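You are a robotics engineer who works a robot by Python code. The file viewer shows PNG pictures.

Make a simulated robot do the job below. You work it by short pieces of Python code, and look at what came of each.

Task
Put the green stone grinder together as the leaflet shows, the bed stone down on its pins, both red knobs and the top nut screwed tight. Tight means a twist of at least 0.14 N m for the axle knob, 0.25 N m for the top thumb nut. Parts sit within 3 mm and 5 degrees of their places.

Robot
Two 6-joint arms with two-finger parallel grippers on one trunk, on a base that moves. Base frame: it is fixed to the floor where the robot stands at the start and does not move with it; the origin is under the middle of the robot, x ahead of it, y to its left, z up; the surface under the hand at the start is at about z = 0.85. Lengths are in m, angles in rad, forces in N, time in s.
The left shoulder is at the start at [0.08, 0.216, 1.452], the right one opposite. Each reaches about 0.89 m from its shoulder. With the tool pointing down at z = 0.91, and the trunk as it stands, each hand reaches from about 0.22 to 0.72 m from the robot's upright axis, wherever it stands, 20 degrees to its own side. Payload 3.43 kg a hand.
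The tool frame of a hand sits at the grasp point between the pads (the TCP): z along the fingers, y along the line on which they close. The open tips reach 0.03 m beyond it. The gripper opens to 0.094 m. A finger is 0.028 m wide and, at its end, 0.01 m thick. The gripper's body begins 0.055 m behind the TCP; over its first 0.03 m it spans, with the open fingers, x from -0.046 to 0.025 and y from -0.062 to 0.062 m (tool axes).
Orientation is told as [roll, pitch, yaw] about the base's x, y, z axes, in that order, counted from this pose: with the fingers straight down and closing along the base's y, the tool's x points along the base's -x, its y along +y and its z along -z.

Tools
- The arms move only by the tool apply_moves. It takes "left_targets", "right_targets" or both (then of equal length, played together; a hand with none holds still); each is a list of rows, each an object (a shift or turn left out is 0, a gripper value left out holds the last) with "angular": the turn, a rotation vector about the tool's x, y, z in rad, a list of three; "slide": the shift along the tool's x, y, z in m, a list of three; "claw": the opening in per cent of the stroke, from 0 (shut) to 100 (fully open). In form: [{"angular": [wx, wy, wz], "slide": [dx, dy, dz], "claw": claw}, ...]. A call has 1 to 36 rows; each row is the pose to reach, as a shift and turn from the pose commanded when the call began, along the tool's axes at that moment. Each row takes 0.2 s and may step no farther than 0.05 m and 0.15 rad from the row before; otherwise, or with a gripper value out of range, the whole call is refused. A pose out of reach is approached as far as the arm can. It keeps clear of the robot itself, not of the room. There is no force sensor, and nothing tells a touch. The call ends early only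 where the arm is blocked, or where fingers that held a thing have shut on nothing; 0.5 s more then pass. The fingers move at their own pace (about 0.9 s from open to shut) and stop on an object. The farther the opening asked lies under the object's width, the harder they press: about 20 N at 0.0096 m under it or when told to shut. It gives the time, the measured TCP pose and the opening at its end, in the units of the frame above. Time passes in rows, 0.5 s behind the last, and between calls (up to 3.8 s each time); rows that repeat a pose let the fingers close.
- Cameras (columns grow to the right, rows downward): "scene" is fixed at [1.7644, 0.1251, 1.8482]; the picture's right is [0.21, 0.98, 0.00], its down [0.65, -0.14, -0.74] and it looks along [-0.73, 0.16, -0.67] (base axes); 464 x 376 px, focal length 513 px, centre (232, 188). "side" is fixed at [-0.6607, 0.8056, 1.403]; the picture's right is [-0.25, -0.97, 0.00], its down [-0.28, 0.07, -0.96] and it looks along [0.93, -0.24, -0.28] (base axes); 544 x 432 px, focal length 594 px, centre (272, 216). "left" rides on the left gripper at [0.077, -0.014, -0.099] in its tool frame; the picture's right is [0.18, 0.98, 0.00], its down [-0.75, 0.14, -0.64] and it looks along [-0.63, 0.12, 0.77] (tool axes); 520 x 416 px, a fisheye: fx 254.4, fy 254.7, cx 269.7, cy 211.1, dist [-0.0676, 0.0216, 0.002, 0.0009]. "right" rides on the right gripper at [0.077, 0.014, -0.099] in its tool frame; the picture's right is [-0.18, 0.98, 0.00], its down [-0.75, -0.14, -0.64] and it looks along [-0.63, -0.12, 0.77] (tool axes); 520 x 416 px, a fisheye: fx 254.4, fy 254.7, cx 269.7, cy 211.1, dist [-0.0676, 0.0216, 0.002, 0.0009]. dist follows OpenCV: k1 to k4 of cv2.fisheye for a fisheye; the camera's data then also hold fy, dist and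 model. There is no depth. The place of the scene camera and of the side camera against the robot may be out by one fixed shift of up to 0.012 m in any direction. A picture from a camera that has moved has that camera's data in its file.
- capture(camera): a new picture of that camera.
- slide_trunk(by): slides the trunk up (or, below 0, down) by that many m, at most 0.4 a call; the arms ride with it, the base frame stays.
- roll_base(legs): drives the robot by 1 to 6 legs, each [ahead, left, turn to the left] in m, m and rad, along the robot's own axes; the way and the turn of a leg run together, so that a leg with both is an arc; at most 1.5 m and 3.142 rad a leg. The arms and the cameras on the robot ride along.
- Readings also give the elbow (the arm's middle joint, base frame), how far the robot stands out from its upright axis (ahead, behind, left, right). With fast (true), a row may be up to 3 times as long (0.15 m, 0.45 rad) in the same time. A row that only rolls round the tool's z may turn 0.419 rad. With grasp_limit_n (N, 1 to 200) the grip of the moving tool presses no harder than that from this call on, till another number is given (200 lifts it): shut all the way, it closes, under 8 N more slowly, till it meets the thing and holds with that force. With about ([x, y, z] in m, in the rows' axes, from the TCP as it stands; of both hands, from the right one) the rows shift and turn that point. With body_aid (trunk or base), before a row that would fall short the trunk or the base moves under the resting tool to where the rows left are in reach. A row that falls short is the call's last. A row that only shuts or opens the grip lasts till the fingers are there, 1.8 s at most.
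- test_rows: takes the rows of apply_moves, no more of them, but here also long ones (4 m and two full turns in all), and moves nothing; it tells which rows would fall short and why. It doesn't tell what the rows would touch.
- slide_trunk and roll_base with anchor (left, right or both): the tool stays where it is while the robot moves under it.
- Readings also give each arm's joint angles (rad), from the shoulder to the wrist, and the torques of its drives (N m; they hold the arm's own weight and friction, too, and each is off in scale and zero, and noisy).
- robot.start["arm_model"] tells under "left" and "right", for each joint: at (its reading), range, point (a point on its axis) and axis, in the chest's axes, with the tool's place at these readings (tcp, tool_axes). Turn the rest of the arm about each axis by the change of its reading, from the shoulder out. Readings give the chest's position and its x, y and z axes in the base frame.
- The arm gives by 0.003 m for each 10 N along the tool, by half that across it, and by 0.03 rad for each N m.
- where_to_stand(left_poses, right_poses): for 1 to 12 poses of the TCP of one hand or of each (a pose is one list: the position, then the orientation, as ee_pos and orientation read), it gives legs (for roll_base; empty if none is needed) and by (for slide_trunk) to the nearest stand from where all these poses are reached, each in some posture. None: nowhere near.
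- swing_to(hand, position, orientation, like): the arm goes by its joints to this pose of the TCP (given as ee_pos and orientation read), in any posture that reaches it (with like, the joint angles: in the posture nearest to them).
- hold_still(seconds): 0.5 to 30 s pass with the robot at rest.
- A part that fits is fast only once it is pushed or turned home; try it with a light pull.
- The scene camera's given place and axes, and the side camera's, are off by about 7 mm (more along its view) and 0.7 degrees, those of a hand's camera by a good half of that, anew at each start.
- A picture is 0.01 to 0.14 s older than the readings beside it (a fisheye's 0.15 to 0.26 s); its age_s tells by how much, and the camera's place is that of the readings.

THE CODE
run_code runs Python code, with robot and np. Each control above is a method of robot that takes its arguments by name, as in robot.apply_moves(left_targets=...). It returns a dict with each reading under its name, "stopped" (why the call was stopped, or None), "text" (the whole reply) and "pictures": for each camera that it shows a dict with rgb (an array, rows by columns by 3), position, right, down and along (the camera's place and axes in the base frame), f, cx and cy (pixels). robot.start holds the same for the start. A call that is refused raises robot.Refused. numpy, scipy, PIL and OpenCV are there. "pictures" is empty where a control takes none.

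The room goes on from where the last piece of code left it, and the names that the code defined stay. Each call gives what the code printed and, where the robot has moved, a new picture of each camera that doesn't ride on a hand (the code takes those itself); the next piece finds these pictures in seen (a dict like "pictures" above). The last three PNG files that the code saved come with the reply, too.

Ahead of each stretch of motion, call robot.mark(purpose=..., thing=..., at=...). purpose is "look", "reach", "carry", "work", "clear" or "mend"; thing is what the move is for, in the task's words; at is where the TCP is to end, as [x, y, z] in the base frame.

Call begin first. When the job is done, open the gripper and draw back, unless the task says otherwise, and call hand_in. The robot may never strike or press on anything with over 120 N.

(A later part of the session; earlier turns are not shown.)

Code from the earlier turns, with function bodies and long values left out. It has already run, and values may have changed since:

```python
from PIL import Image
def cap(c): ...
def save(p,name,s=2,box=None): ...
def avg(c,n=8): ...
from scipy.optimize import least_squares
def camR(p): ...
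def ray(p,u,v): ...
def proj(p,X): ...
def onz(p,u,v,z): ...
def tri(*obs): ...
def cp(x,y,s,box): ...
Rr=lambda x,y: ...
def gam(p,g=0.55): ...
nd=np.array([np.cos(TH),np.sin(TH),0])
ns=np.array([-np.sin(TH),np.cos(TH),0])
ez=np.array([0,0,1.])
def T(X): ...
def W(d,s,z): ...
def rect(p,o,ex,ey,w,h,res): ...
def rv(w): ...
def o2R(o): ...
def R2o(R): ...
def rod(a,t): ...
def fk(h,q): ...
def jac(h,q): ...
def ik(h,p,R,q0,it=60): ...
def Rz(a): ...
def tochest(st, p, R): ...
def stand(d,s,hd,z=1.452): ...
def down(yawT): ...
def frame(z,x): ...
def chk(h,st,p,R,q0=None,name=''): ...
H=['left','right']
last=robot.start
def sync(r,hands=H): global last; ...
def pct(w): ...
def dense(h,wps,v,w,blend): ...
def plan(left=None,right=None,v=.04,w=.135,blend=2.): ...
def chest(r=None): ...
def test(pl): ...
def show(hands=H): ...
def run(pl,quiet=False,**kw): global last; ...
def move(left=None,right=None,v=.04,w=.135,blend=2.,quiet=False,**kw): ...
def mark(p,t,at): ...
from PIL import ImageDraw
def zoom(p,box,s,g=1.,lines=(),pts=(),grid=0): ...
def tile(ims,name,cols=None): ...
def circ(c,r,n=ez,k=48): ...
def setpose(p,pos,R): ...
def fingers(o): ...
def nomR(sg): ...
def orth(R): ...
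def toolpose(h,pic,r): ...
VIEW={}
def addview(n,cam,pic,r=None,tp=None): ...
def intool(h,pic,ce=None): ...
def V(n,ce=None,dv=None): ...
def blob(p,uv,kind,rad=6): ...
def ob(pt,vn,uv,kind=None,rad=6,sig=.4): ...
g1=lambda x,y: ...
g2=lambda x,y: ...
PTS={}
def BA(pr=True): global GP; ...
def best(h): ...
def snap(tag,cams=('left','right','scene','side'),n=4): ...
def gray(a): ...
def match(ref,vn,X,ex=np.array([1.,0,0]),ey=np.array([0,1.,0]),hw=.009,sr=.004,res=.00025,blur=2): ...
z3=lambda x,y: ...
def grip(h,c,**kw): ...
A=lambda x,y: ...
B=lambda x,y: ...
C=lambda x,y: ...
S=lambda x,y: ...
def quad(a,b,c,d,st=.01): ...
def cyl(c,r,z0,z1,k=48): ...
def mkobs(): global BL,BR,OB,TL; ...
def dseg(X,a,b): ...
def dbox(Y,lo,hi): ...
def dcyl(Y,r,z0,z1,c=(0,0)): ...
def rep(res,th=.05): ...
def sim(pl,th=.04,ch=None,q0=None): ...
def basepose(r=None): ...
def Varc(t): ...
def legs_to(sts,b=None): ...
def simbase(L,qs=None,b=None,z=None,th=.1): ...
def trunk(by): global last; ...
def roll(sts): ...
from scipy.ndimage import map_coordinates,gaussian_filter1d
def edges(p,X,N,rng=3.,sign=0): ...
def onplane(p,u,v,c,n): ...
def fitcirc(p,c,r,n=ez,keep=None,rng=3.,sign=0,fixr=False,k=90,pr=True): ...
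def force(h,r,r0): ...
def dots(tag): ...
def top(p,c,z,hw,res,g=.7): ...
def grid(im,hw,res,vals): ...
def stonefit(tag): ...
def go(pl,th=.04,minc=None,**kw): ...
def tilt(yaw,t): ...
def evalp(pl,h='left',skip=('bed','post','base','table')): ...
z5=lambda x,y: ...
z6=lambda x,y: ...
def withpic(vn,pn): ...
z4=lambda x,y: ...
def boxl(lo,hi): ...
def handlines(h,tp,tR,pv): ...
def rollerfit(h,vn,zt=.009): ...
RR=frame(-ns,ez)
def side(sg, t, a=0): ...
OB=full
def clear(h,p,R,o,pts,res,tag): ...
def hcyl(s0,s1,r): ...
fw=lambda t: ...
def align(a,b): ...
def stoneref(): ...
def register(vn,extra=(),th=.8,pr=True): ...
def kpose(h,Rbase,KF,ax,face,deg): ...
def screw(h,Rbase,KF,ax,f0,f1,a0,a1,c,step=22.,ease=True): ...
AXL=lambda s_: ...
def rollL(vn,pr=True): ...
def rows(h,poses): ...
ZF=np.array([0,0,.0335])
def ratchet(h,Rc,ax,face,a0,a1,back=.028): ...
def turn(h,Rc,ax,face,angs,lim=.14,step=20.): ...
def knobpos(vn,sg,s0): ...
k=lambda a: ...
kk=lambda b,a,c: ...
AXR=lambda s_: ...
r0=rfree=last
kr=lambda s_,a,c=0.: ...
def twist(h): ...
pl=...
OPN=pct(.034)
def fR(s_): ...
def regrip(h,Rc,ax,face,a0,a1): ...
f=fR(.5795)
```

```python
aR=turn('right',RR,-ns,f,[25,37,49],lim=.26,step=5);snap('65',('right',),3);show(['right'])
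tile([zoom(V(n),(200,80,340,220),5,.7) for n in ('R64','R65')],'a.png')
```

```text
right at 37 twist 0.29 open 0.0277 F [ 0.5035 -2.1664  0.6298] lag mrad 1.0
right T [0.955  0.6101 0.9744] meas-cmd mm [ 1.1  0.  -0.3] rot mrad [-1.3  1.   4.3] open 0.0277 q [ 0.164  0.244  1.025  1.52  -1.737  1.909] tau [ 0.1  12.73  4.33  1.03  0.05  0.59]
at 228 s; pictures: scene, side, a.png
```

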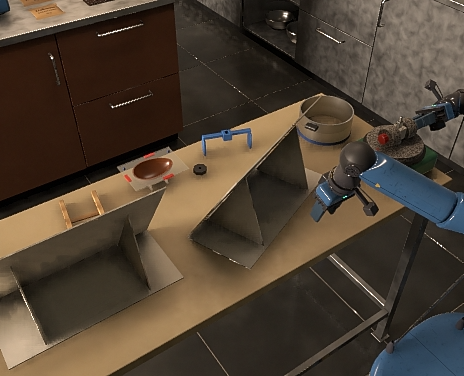

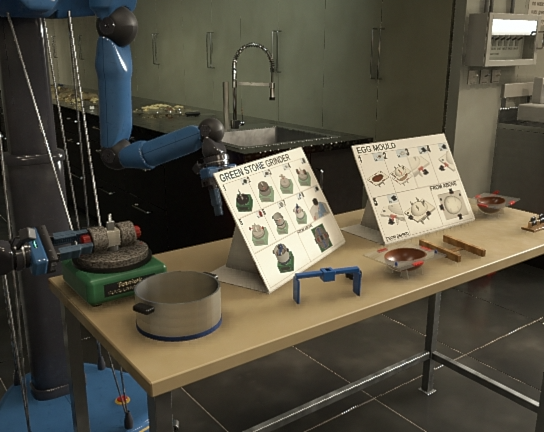

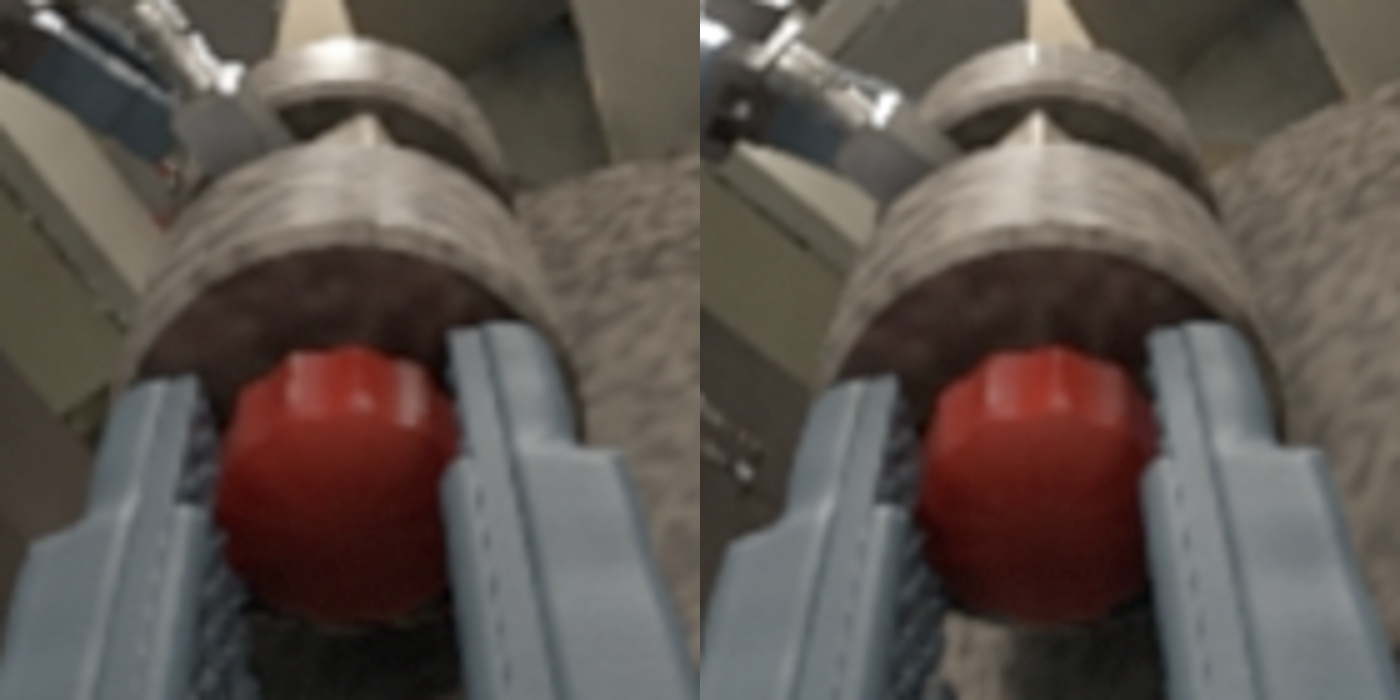

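```python
for z in (.933,.937):
    print(z)
    for vn in ('sc','R13','R14'):
        cd,rd=fitcirc(V(vn),W(.714,.487,z),.085,rng=3,k=120)
cd=W(.714,.487,.935)
dl=lambda c:[circ(c,.086),circ(c,.083),circ([*c[:2],.85],.087)]
tile([zoom(V('R9'),(350,0,520,240),4,.7,dl(cd)),zoom(V('R14'),(300,20,440,150),6,.7,dl(cd))],'a.png')
tile([zoom(V('L16'),(340,150,450,290),6,.7,dl(cd)),zoom(V('sd58'),(125,260,235,350),8,.7,dl(cd))],'b.png')
bt=PTS['bridge'];print(T(bt))
tile([zoom(V('R13'),(375,130,515,260),6,.7,pts=[bt,PTS['nut']]),zoom(V('R9'),(30,130,180,290),5.5,.7,pts=[bt,PTS['nut']])],'c.png')
```

```text
0.933
  circle [0.476  0.7167 0.933 ] T [0.7081 0.4887 0.933 ] r 0.0841 n 121 med res 1.81 mm
  circle [0.4748 0.712  0.933 ] T [0.7053 0.4847 0.933 ] r 0.0835 n 121 med res 1.00 mm
  circle [0.4714 0.7217 0.933 ] T [0.7058 0.495  0.933 ] r 0.0801 n 121 med res 0.97 mm
0.937
  circle [0.4802 0.714  0.937 ] T [0.711  0.4846 0.937 ] r 0.0835 n 121 med res 1.65 mm
  circle [0.4722 0.7093 0.937 ] T [0.7018 0.4832 0.937 ] r 0.0821 n 121 med res 0.42 mm
  circle [0.4803 0.7238 0.937 ] T [0.7147 0.4937 0.937 ] r 0.0865 n 121 med res 2.00 mm
[0.6139 0.1646 0.9189]
at 228 s; pictures: a.png, b.png, c.png
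```

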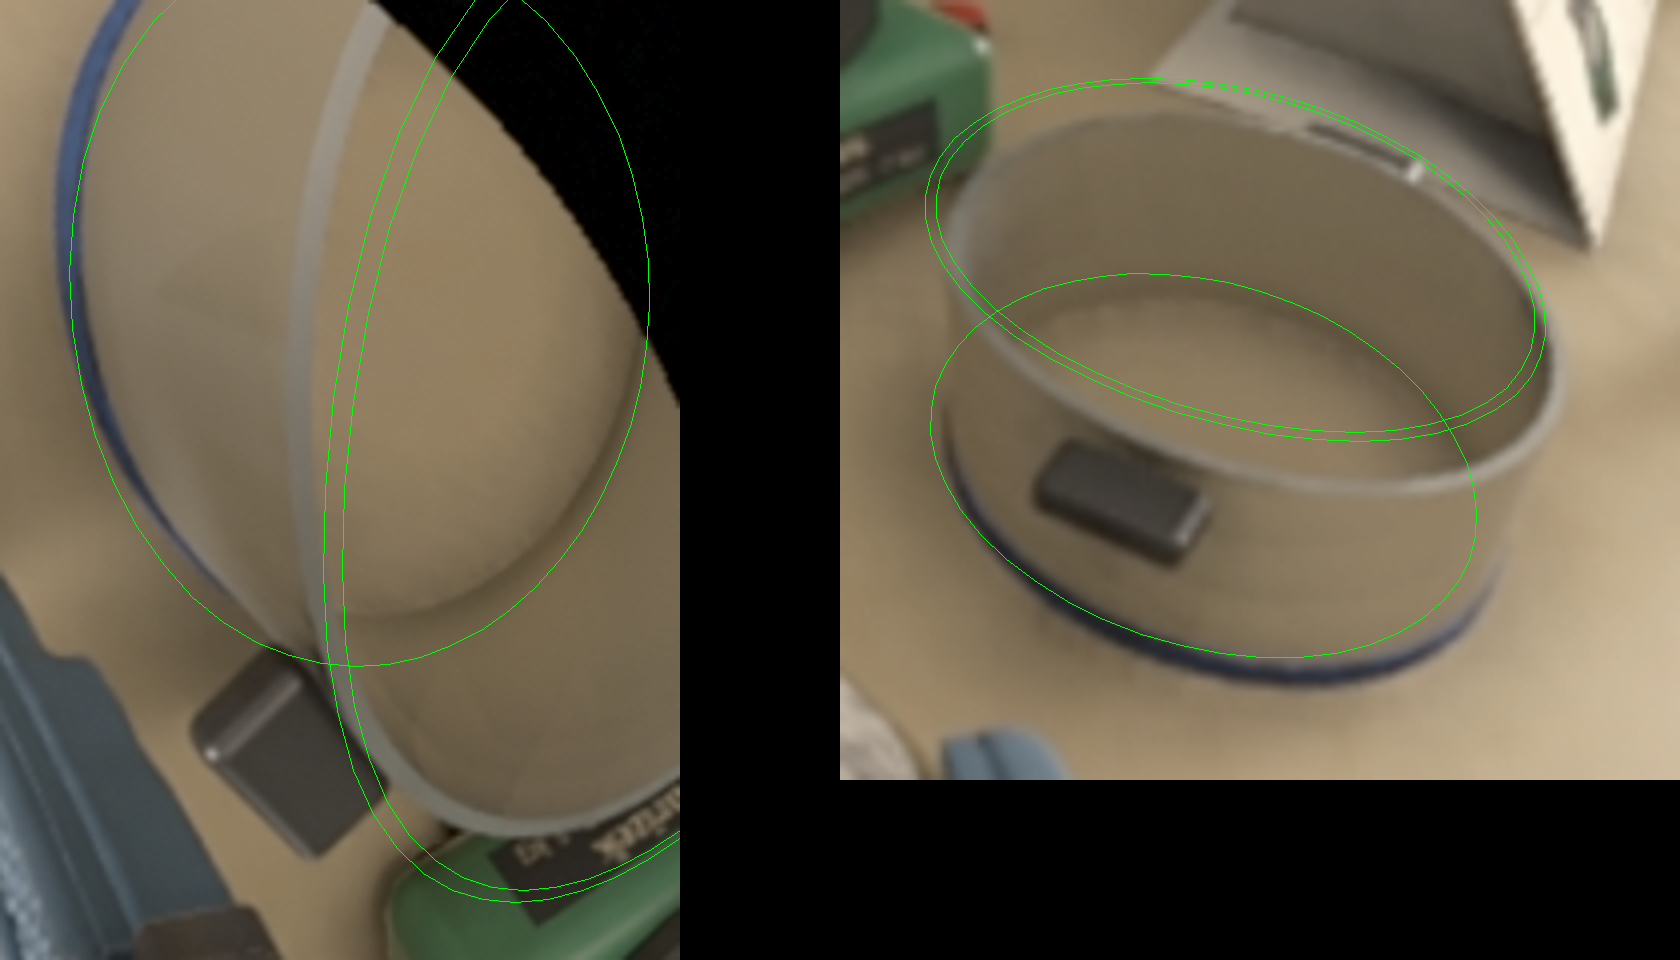

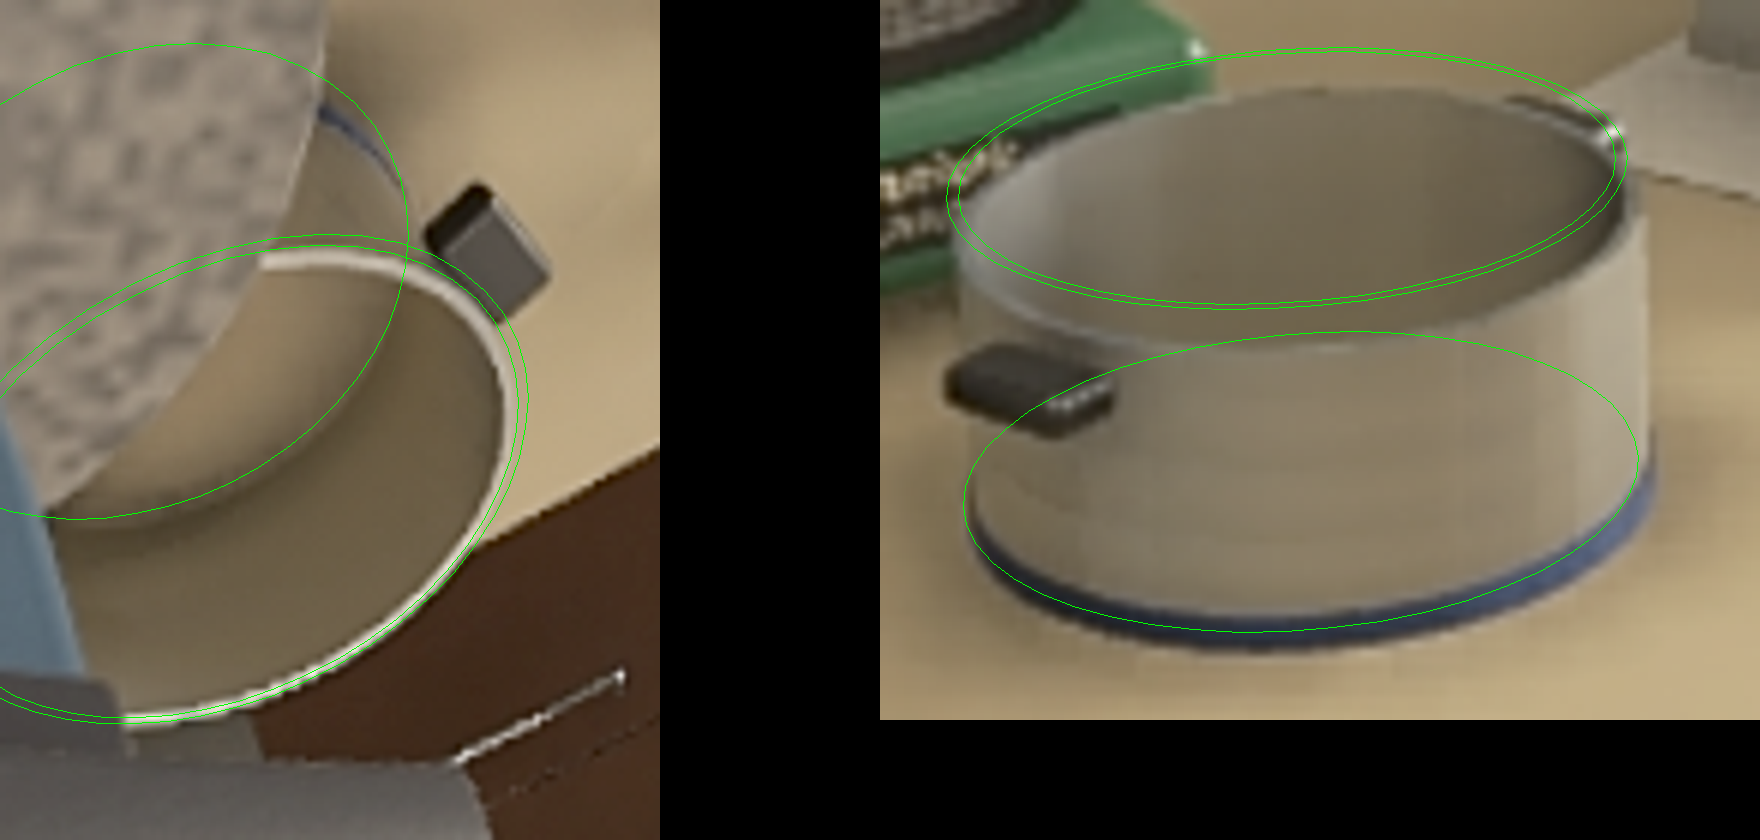

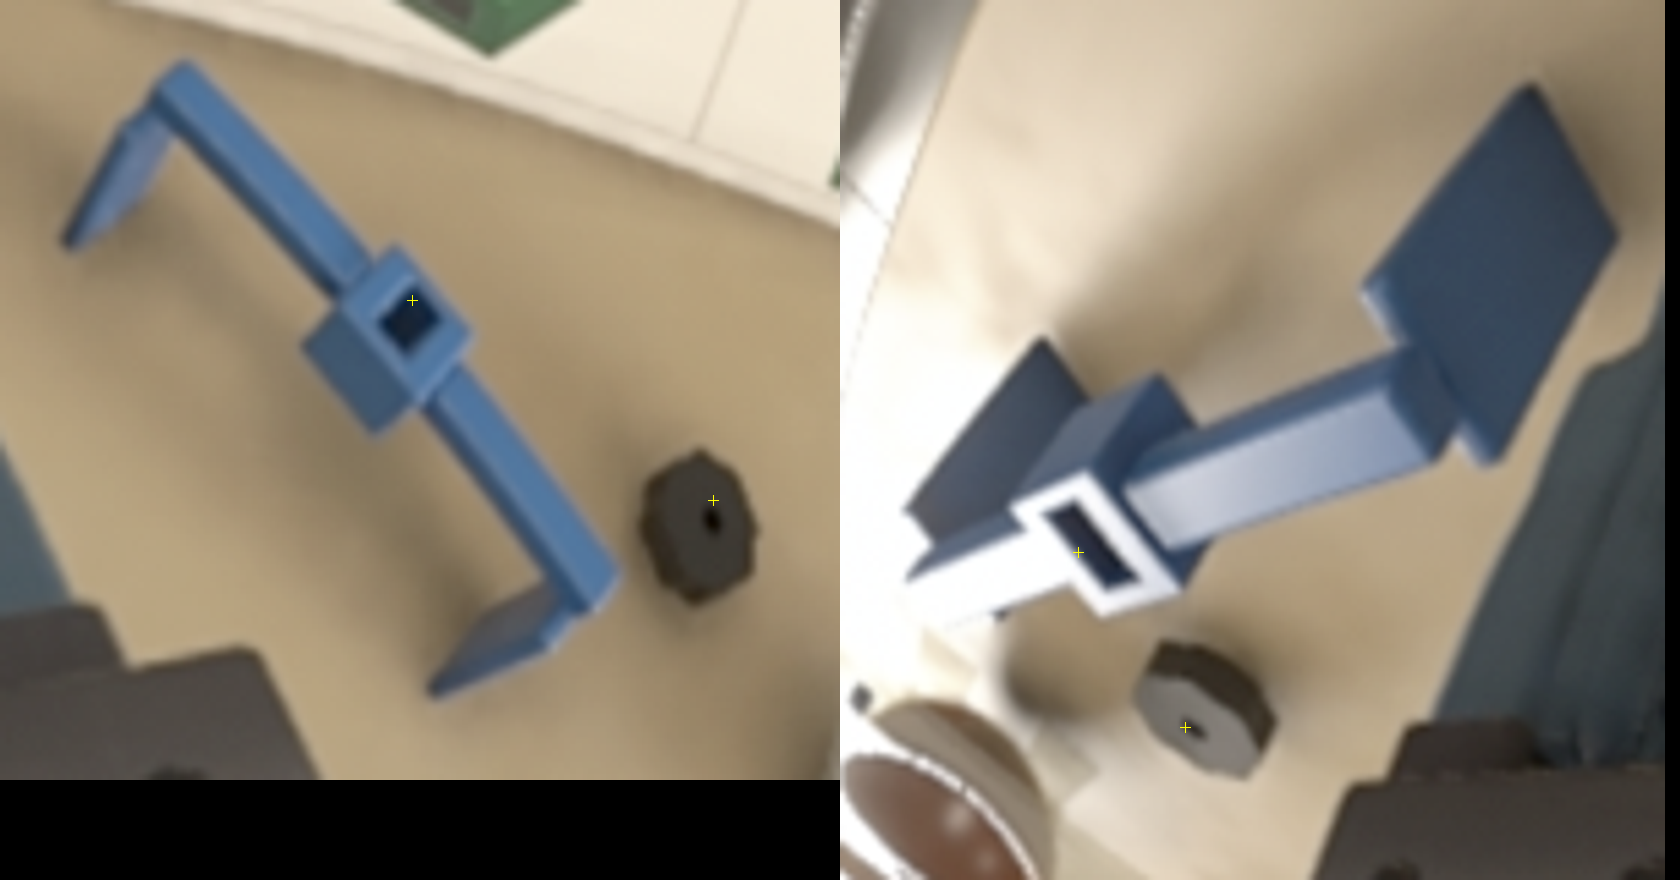

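```python
import inspect
snap('66')
tile([Image.fromarray(V(n+'66')['rgb']) for n in ('L','R','sc','sd')],'a.png',2)
print(list(VIEW.keys()))
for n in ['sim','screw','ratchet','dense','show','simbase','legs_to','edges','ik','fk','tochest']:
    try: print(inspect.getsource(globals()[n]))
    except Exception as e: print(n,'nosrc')
print(OB)
```

```text
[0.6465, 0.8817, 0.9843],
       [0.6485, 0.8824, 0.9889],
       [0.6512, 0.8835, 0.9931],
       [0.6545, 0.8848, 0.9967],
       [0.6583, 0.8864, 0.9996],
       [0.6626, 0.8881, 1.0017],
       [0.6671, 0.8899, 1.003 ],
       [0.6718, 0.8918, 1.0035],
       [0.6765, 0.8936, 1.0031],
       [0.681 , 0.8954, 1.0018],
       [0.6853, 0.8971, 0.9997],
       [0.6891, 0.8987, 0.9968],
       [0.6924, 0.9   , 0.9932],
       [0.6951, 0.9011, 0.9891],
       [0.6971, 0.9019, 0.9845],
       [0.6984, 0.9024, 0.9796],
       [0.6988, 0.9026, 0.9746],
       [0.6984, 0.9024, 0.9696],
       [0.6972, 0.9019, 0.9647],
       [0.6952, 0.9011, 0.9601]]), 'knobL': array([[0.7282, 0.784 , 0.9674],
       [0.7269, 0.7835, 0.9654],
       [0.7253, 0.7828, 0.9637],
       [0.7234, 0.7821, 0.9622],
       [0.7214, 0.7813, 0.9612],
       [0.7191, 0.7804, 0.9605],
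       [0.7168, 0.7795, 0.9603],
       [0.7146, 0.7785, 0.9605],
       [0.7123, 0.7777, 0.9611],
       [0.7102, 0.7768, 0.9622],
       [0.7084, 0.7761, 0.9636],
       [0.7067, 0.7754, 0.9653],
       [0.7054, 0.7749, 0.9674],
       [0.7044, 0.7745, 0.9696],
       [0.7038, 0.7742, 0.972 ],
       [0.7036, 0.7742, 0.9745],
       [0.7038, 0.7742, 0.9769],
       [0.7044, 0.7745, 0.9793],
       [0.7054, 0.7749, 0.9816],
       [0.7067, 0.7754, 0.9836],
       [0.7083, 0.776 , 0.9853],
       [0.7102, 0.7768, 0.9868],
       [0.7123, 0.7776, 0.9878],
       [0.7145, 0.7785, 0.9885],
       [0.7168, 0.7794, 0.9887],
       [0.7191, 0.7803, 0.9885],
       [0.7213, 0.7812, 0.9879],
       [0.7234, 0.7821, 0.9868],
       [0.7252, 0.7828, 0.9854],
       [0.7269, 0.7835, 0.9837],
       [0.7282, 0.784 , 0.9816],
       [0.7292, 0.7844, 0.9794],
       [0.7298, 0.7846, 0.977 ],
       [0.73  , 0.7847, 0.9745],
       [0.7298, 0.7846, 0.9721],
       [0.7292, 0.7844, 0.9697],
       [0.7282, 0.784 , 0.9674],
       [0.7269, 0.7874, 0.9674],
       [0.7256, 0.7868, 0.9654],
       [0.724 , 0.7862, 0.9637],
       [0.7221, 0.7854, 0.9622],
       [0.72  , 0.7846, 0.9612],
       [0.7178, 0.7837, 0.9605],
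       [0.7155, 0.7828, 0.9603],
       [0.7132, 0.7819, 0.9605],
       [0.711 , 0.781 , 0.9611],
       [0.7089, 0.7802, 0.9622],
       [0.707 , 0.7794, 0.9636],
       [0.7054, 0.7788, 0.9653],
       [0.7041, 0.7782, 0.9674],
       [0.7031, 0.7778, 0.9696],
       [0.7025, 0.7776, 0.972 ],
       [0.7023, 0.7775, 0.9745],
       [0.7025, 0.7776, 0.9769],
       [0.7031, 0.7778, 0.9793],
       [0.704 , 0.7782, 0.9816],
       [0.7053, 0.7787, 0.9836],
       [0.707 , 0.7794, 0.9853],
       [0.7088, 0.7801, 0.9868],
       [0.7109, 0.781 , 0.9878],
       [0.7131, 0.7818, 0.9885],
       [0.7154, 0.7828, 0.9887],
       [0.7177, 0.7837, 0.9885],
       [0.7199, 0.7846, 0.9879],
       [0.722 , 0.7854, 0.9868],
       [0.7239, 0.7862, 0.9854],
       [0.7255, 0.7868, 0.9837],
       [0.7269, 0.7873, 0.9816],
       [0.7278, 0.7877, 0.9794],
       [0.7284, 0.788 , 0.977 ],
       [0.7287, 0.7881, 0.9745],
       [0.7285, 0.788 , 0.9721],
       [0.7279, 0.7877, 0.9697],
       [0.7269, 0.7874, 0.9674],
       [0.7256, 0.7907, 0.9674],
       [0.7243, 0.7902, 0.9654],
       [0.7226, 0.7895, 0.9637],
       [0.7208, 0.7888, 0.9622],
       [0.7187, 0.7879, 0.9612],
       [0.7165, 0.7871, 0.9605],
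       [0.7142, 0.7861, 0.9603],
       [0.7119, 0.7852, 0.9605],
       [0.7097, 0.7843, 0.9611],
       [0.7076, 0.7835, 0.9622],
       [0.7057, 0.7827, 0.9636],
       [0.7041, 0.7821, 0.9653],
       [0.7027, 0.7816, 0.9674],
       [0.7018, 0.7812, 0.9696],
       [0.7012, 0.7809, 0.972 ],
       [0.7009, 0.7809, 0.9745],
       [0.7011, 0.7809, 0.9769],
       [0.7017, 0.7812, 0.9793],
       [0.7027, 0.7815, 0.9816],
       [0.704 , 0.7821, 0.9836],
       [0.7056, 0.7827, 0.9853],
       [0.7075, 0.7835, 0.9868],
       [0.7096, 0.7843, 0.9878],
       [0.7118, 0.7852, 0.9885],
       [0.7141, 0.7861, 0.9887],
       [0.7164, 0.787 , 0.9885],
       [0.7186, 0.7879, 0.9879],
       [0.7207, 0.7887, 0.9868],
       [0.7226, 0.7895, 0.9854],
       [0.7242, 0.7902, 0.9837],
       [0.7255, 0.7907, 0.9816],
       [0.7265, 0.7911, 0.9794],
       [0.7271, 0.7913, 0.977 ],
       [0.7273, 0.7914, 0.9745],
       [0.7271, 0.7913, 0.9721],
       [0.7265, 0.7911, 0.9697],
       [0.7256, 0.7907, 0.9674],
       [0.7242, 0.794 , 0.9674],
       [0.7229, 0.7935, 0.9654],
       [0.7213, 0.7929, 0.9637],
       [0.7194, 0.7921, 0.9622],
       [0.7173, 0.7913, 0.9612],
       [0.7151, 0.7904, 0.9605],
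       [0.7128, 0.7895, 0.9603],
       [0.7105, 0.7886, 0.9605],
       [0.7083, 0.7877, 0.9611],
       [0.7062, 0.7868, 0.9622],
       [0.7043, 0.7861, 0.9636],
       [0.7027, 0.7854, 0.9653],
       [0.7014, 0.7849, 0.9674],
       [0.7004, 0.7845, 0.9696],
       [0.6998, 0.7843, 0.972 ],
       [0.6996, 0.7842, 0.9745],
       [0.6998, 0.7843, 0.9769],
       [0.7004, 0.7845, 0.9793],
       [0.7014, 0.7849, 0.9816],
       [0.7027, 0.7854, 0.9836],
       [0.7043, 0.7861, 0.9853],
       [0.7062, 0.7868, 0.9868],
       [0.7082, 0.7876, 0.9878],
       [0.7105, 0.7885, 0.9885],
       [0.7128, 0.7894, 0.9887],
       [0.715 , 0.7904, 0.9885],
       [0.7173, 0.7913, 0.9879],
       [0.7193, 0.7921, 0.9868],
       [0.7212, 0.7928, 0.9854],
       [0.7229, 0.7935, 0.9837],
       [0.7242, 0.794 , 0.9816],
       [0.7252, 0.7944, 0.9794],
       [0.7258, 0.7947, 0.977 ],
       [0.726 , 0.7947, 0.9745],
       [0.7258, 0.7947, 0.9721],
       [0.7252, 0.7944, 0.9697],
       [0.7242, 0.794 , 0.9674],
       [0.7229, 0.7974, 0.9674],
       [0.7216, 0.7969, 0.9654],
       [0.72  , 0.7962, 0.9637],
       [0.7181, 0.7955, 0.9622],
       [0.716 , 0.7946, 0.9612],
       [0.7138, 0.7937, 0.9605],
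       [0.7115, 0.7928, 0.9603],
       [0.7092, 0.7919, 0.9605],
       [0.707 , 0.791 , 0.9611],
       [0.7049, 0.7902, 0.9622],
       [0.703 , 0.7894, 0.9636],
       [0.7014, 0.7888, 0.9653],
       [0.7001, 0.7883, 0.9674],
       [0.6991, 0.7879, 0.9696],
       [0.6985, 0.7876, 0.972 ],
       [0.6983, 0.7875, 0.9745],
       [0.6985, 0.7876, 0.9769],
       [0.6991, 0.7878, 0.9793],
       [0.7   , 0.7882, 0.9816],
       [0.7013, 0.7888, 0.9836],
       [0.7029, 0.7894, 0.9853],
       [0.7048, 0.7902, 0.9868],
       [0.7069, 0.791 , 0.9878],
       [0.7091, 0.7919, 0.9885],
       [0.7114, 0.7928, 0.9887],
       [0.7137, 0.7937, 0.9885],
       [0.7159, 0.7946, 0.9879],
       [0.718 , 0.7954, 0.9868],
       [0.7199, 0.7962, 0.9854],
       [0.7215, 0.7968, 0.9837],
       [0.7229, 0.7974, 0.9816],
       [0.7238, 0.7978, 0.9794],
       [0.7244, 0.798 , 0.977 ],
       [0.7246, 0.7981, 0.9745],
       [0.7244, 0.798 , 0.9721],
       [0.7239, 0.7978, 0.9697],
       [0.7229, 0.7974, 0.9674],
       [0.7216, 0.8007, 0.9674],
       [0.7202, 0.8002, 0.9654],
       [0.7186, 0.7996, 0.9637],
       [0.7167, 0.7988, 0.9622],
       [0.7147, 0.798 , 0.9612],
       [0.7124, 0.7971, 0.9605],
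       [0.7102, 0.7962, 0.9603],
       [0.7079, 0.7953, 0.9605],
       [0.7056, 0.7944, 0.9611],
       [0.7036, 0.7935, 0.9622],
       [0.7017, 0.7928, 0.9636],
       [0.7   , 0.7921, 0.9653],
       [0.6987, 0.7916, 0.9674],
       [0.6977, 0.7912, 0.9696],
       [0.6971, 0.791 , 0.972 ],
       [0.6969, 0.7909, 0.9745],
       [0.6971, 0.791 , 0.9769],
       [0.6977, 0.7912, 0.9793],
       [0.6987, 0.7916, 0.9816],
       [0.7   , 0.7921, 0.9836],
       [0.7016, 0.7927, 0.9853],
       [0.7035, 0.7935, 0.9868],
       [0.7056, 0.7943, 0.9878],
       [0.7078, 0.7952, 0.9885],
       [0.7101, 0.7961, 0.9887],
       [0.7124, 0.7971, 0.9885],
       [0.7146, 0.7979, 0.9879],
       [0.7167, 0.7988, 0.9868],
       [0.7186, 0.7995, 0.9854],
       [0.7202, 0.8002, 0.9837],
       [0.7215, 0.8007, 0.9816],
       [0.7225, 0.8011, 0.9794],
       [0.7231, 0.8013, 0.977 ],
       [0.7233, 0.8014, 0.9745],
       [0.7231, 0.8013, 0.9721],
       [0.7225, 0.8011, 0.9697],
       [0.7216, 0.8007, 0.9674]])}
at 228 s; pictures: a.png
```

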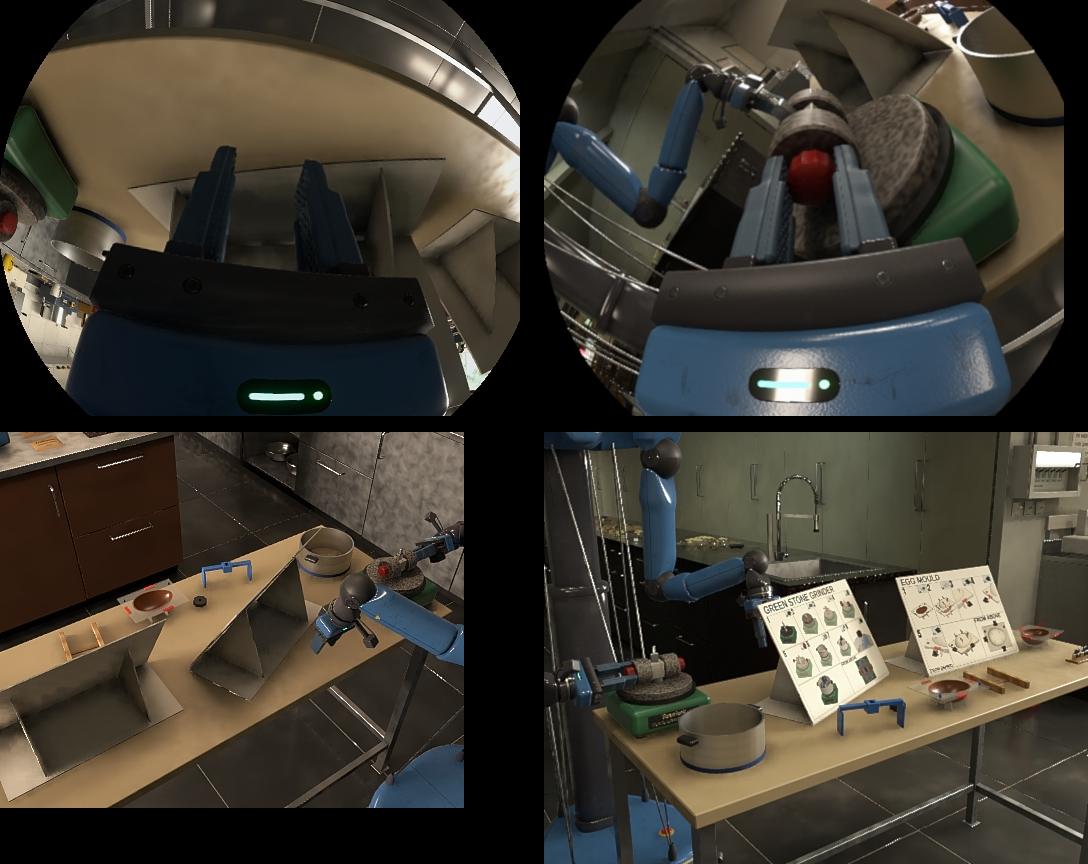

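```python
def autobox(p,X,m=10):
    uv=proj(p,X);a=uv.min(0)-m;b=uv.max(0)+m;c=(a+b)/2;s=max(b-a)/2
    return tuple(int(x) for x in (c[0]-s,c[1]-s,c[0]+s,c[1]+s))
def showm(names,lines,name='a.png',cols=4,size=380,g=.8,pts=(),ov=True,box=None,m=10):
    ims=[]
    for n in names:
        p=V(n);b=autobox(p,np.vstack(lines) if box is None else box,m);im=zoom(p,b,size/(b[2]-b[0]),g,lines if ov else (),pts if ov else ());ImageDraw.Draw(im).text((3,3),f'{n} {b}',fill=(255,0,255));ims.append(im)
    tile(ims,name,cols)
DC=W(.70,.485,0)
dl=lambda c,zt=.925,r=.087:[circ(c+ez*zt,r),circ(c+ez*.8495,r)]
# which views see the drum whole
good=[]
for n in VIEW:
    if VIEW[n]['cam'] in H:
        p=V(n);X=np.vstack(dl(DC));uv=proj(p,X);c=(X-p['position'])@camR(p)
        fr=np.mean((uv[:,0]>5)&(uv[:,0]<515)&(uv[:,1]>2)&(uv[:,1]<250)&(c[:,2]>0))
        if fr>.7: good.append(n);print(n,round(fr,2),np.round(T(p['position']),2))
```

```text
R7 0.83 [0.41 0.29 1.11]
R13 1.0 [0.41 0.24 1.18]
R14 1.0 [0.51 0.77 1.18]
R15 1.0 [1.17 0.71 1.18]
L16 0.82 [1.02 0.48 1.18]
R16 1.0 [1.17 0.71 1.18]
R17 1.0 [1.17 0.7  1.18]
R18 1.0 [1.17 0.7  1.18]
R19 1.0 [1.17 0.71 1.18]
R20 1.0 [1.17 0.7  1.18]
R21 1.0 [1.17 0.7  1.18]
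L24 1.0 [0.97 0.45 1.18]
R24 1.0 [1.17 0.7  1.18]
L25 0.82 [0.97 0.45 1.09]
R25 1.0 [1.17 0.7  1.18]
R26 1.0 [1.17 0.7  1.18]
L29 0.7 [0.94 0.31 1.05]
R29 1.0 [1.17 0.7  1.18]
L29b 0.73 [0.94 0.31 1.05]
R29b 1.0 [1.17 0.7  1.18]
R30 1.0 [1.17 0.7  1.18]
R31 1.0 [1.17 0.7  1.18]
R31b 1.0 [1.17 0.7  1.18]
R32 1.0 [1.16 0.51 1.18]
R33 1.0 [1.16 0.51 1.18]
R36 1.0 [1.03 0.83 1.18]
R37 0.76 [1.03 0.84 1.12]
L38 0.71 [0.94 0.32 1.06]
R38 1.0 [0.94 0.75 1.05]
L39 0.71 [0.94 0.32 1.06]
R39 0.71 [0.94 0.68 1.05]
L40 0.71 [0.94 0.32 1.06]
R40 0.95 [0.94 0.73 1.05]
R41 0.94 [0.94 0.73 1.05]
R42 0.94 [0.94 0.73 1.05]
R43 0.94 [0.94 0.73 1.05]
R44 0.94 [0.94 0.73 1.05]
R45 0.94 [0.94 0.73 1.05]
R46 0.94 [0.94 0.73 1.05]
R47 0.94 [0.94 0.73 1.05]
R49 0.94 [0.94 0.73 1.05]
R51 0.95 [0.94 0.74 1.05]
R53 0.95 [0.94 0.73 1.05]
R55 0.94 [0.94 0.73 1.05]
R58 0.95 [0.94 0.74 1.05]
at 228 s; pictures: none, as the robot has not moved
```

```python
DV=['R7','R13','R14','R15','L24','R32','R36','sd66']
showm(DV,dl(DC),'a.png',m=18)
showm(DV,dl(DC),'b.png',ov=False,m=18)
```

```text
at 228 s; pictures: a.png, b.png
```

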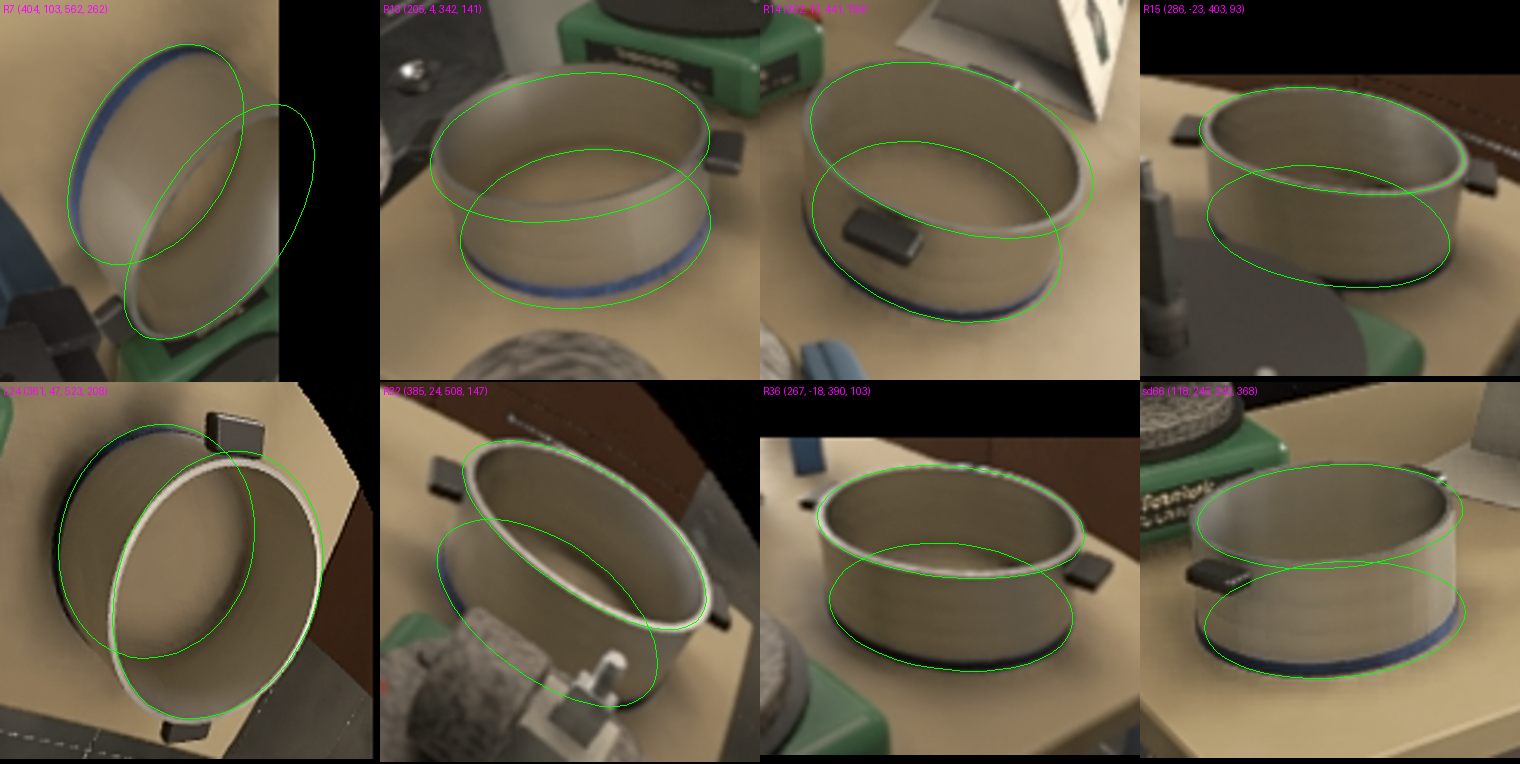

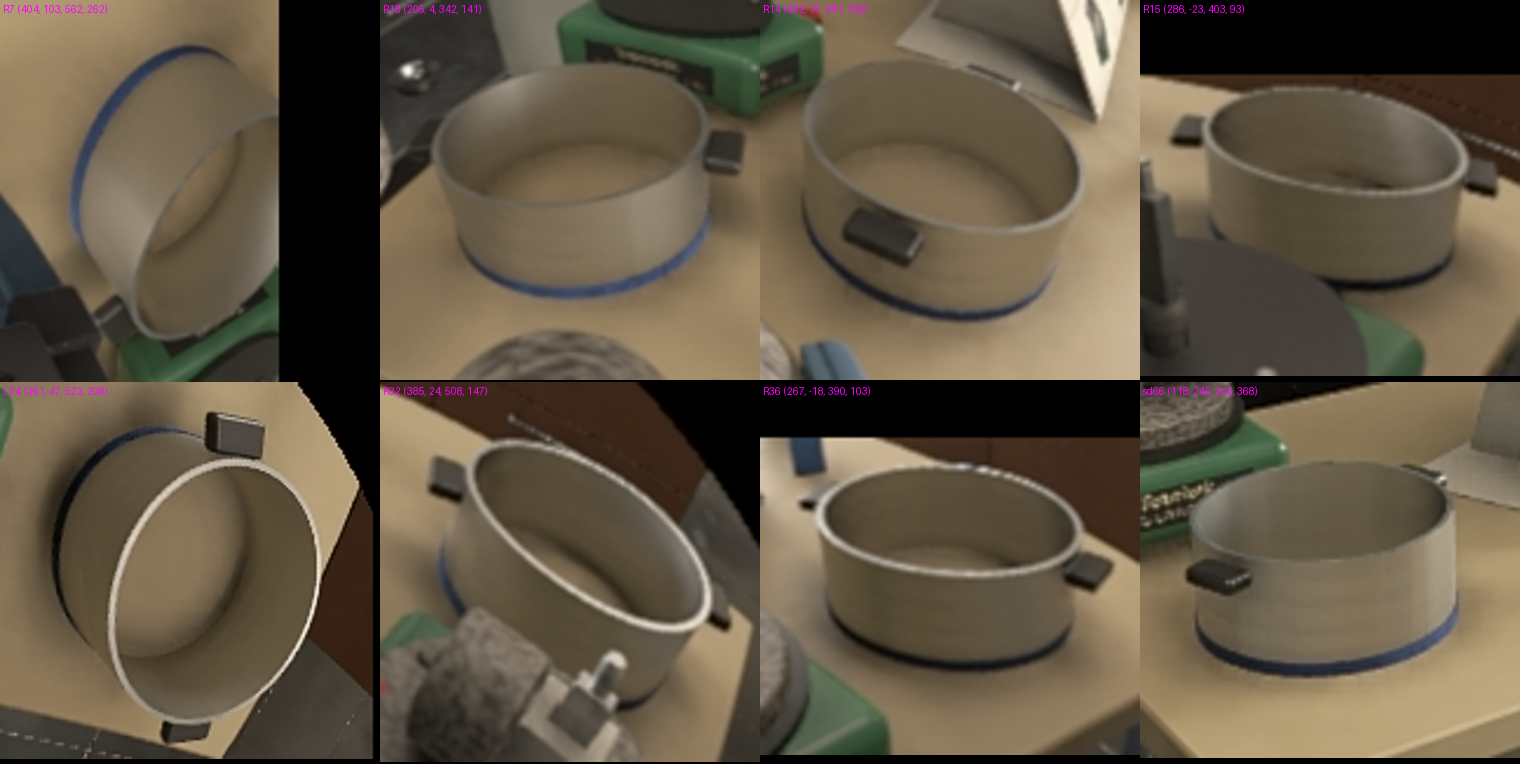

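```python
def ridge(p,X,rng=5.):
    uv=proj(p,X);a=p['rgb'].astype(float).mean(2);tg=np.gradient(uv,axis=0);n=np.c_[-tg[:,1],tg[:,0]];n/=np.linalg.norm(n,axis=1)[:,None]
    t=np.arange(-rng-4,rng+4.01,.1);out=[];st=[]
    for c,m in zip(uv,n):
        q=c+t[:,None]*m-.5;g=-gaussian_filter1d(map_coordinates(a,[q[:,1],q[:,0]],order=1,mode='nearest'),12,order=2)
        i=g[40:-40].argmax()+40;out.append(c+t[i]*m);st.append(g[i]*144)
    return np.array(out),np.array(st)
x=np.array([.70,.485,.925,.085])
for it in range(3):
    O=[]
    for n in ['R15','L24','R32','R36','R38','R58','L25','L16']:
        p=V(n);uv,st=ridge(p,circ(W(*x[:3]),x[3],ez,90),5 if it==0 else 2);m=(st>6)&(uv[:,0]<512)&(uv[:,1]>3)&(uv[:,0]>5)
        O+= [(n,*ray(p,*q)) for q in uv[m]]
    oo=np.array([o[1] for o in O]);dd=np.array([o[2] for o in O])
    def f(x):
        Y=oo+dd*((x[2]-oo[:,2])/dd[:,2])[:,None];return np.linalg.norm(Y-W(*x[:3]),axis=1)-x[3]
    s=least_squares(f,x,loss='cauchy',f_scale=.0005);x=s.x;print(x,np.median(np.abs(s.fun)),{n:(sum(o[0]==n for o in O),round(1e3*float(np.median(np.abs(s.fun[[o[0]==n for o in O]]))),2)) for n in set(o[0] for o in O)})
DC=W(x[0],x[1],0);DZ=x[2];DR=x[3]
dl=lambda c:[circ(c+ez*DZ,DR-.002),circ(c+ez*DZ,DR+.002),circ(c+ez*.8495,DR+.002)]
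showm(['R15','L24','R32','R36','R38','L25'],dl(DC),'a.png',cols=3,size=500,m=18)
```

```text
[0.7036 0.4888 0.9278 0.0842] 0.0006476405158635373 {'R36': (91, 1.94), 'R38': (91, 0.69), 'L16': (54, 0.25), 'R58': (79, 0.23), 'R15': (91, 0.87), 'R32': (91, 1.15), 'L24': (91, 0.68), 'L25': (54, 0.3)}
[0.7036 0.4888 0.9278 0.0842] 0.0006055791205995947 {'R36': (91, 1.76), 'R38': (91, 0.73), 'L16': (50, 0.28), 'R58': (80, 0.3), 'R15': (91, 0.88), 'R32': (91, 0.99), 'L24': (91, 0.64), 'L25': (56, 0.28)}
[0.7036 0.4888 0.9278 0.0842] 0.0006335552143774403 {'R36': (91, 1.73), 'R38': (91, 0.72), 'L16': (50, 0.3), 'R58': (80, 0.32), 'R15': (91, 0.84), 'R32': (91, 1.02), 'L24': (91, 0.64), 'L25': (56, 0.32)}
at 228 s; pictures: a.png
```

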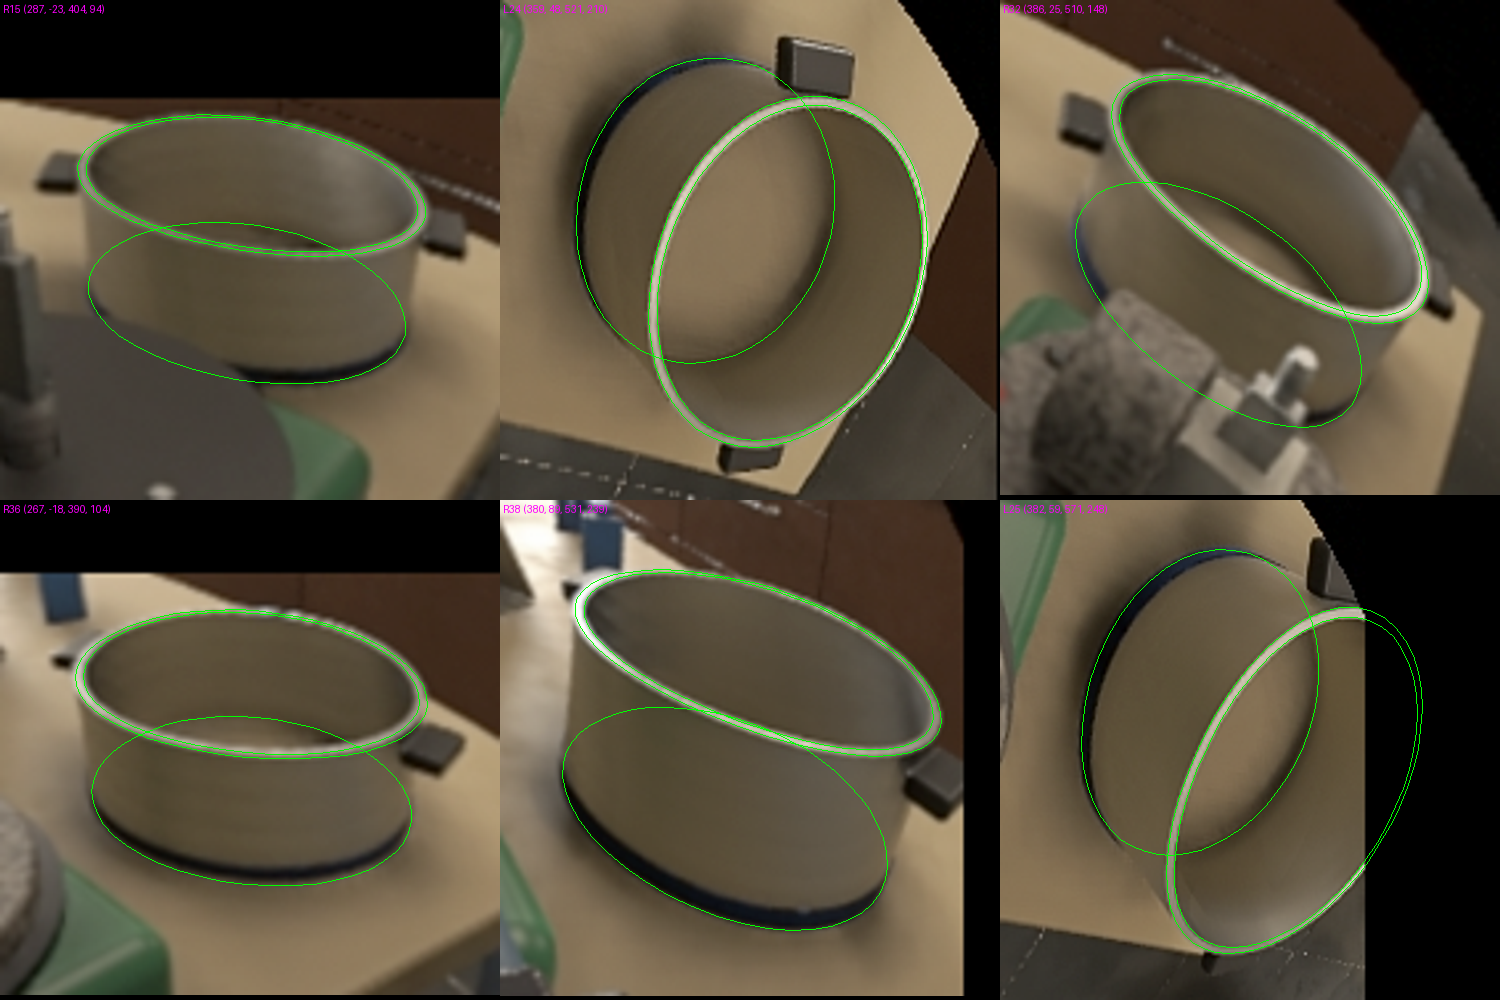

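```python
def hbox(c,phi,r0=.087,r1=.107,w=.018,z0=.909,z1=.918,Rm=np.eye(3)):
    L=[]
    for sg in (1,-1):
        u=sg*(np.cos(np.radians(phi))*nd+np.sin(np.radians(phi))*ns);v=np.cross(ez,u)
        q=lambda r,y,z:c+Rm@(u*r+v*y+ez*z)
        L+=[np.array([q(r0,-w,z1),q(r1,-w,z1),q(r1,w,z1),q(r0,w,z1),q(r0,-w,z1)]),np.array([q(r1,-w,z1),q(r1,-w,z0),q(r1,w,z0),q(r1,w,z1)])]
    return L
ims=[]
hb=hbox(DC,110)
for n,k in [('L24',0),('R15',0),('R36',0),('R38',0),('R58',0),('L24',2),('R15',2),('R32',2),('L25',2),('L16',2)]:
    p=V(n);b=autobox(p,np.vstack(hb[k:k+2]),8);im=zoom(p,b,300/(b[2]-b[0]),.7,hb[k:k+2]);ImageDraw.Draw(im).text((3,3),f'{n} {b}',fill=(255,0,255));ims.append(im)
tile(ims,'a.png',5)
```

```text
at 228 s; pictures: a.png
```

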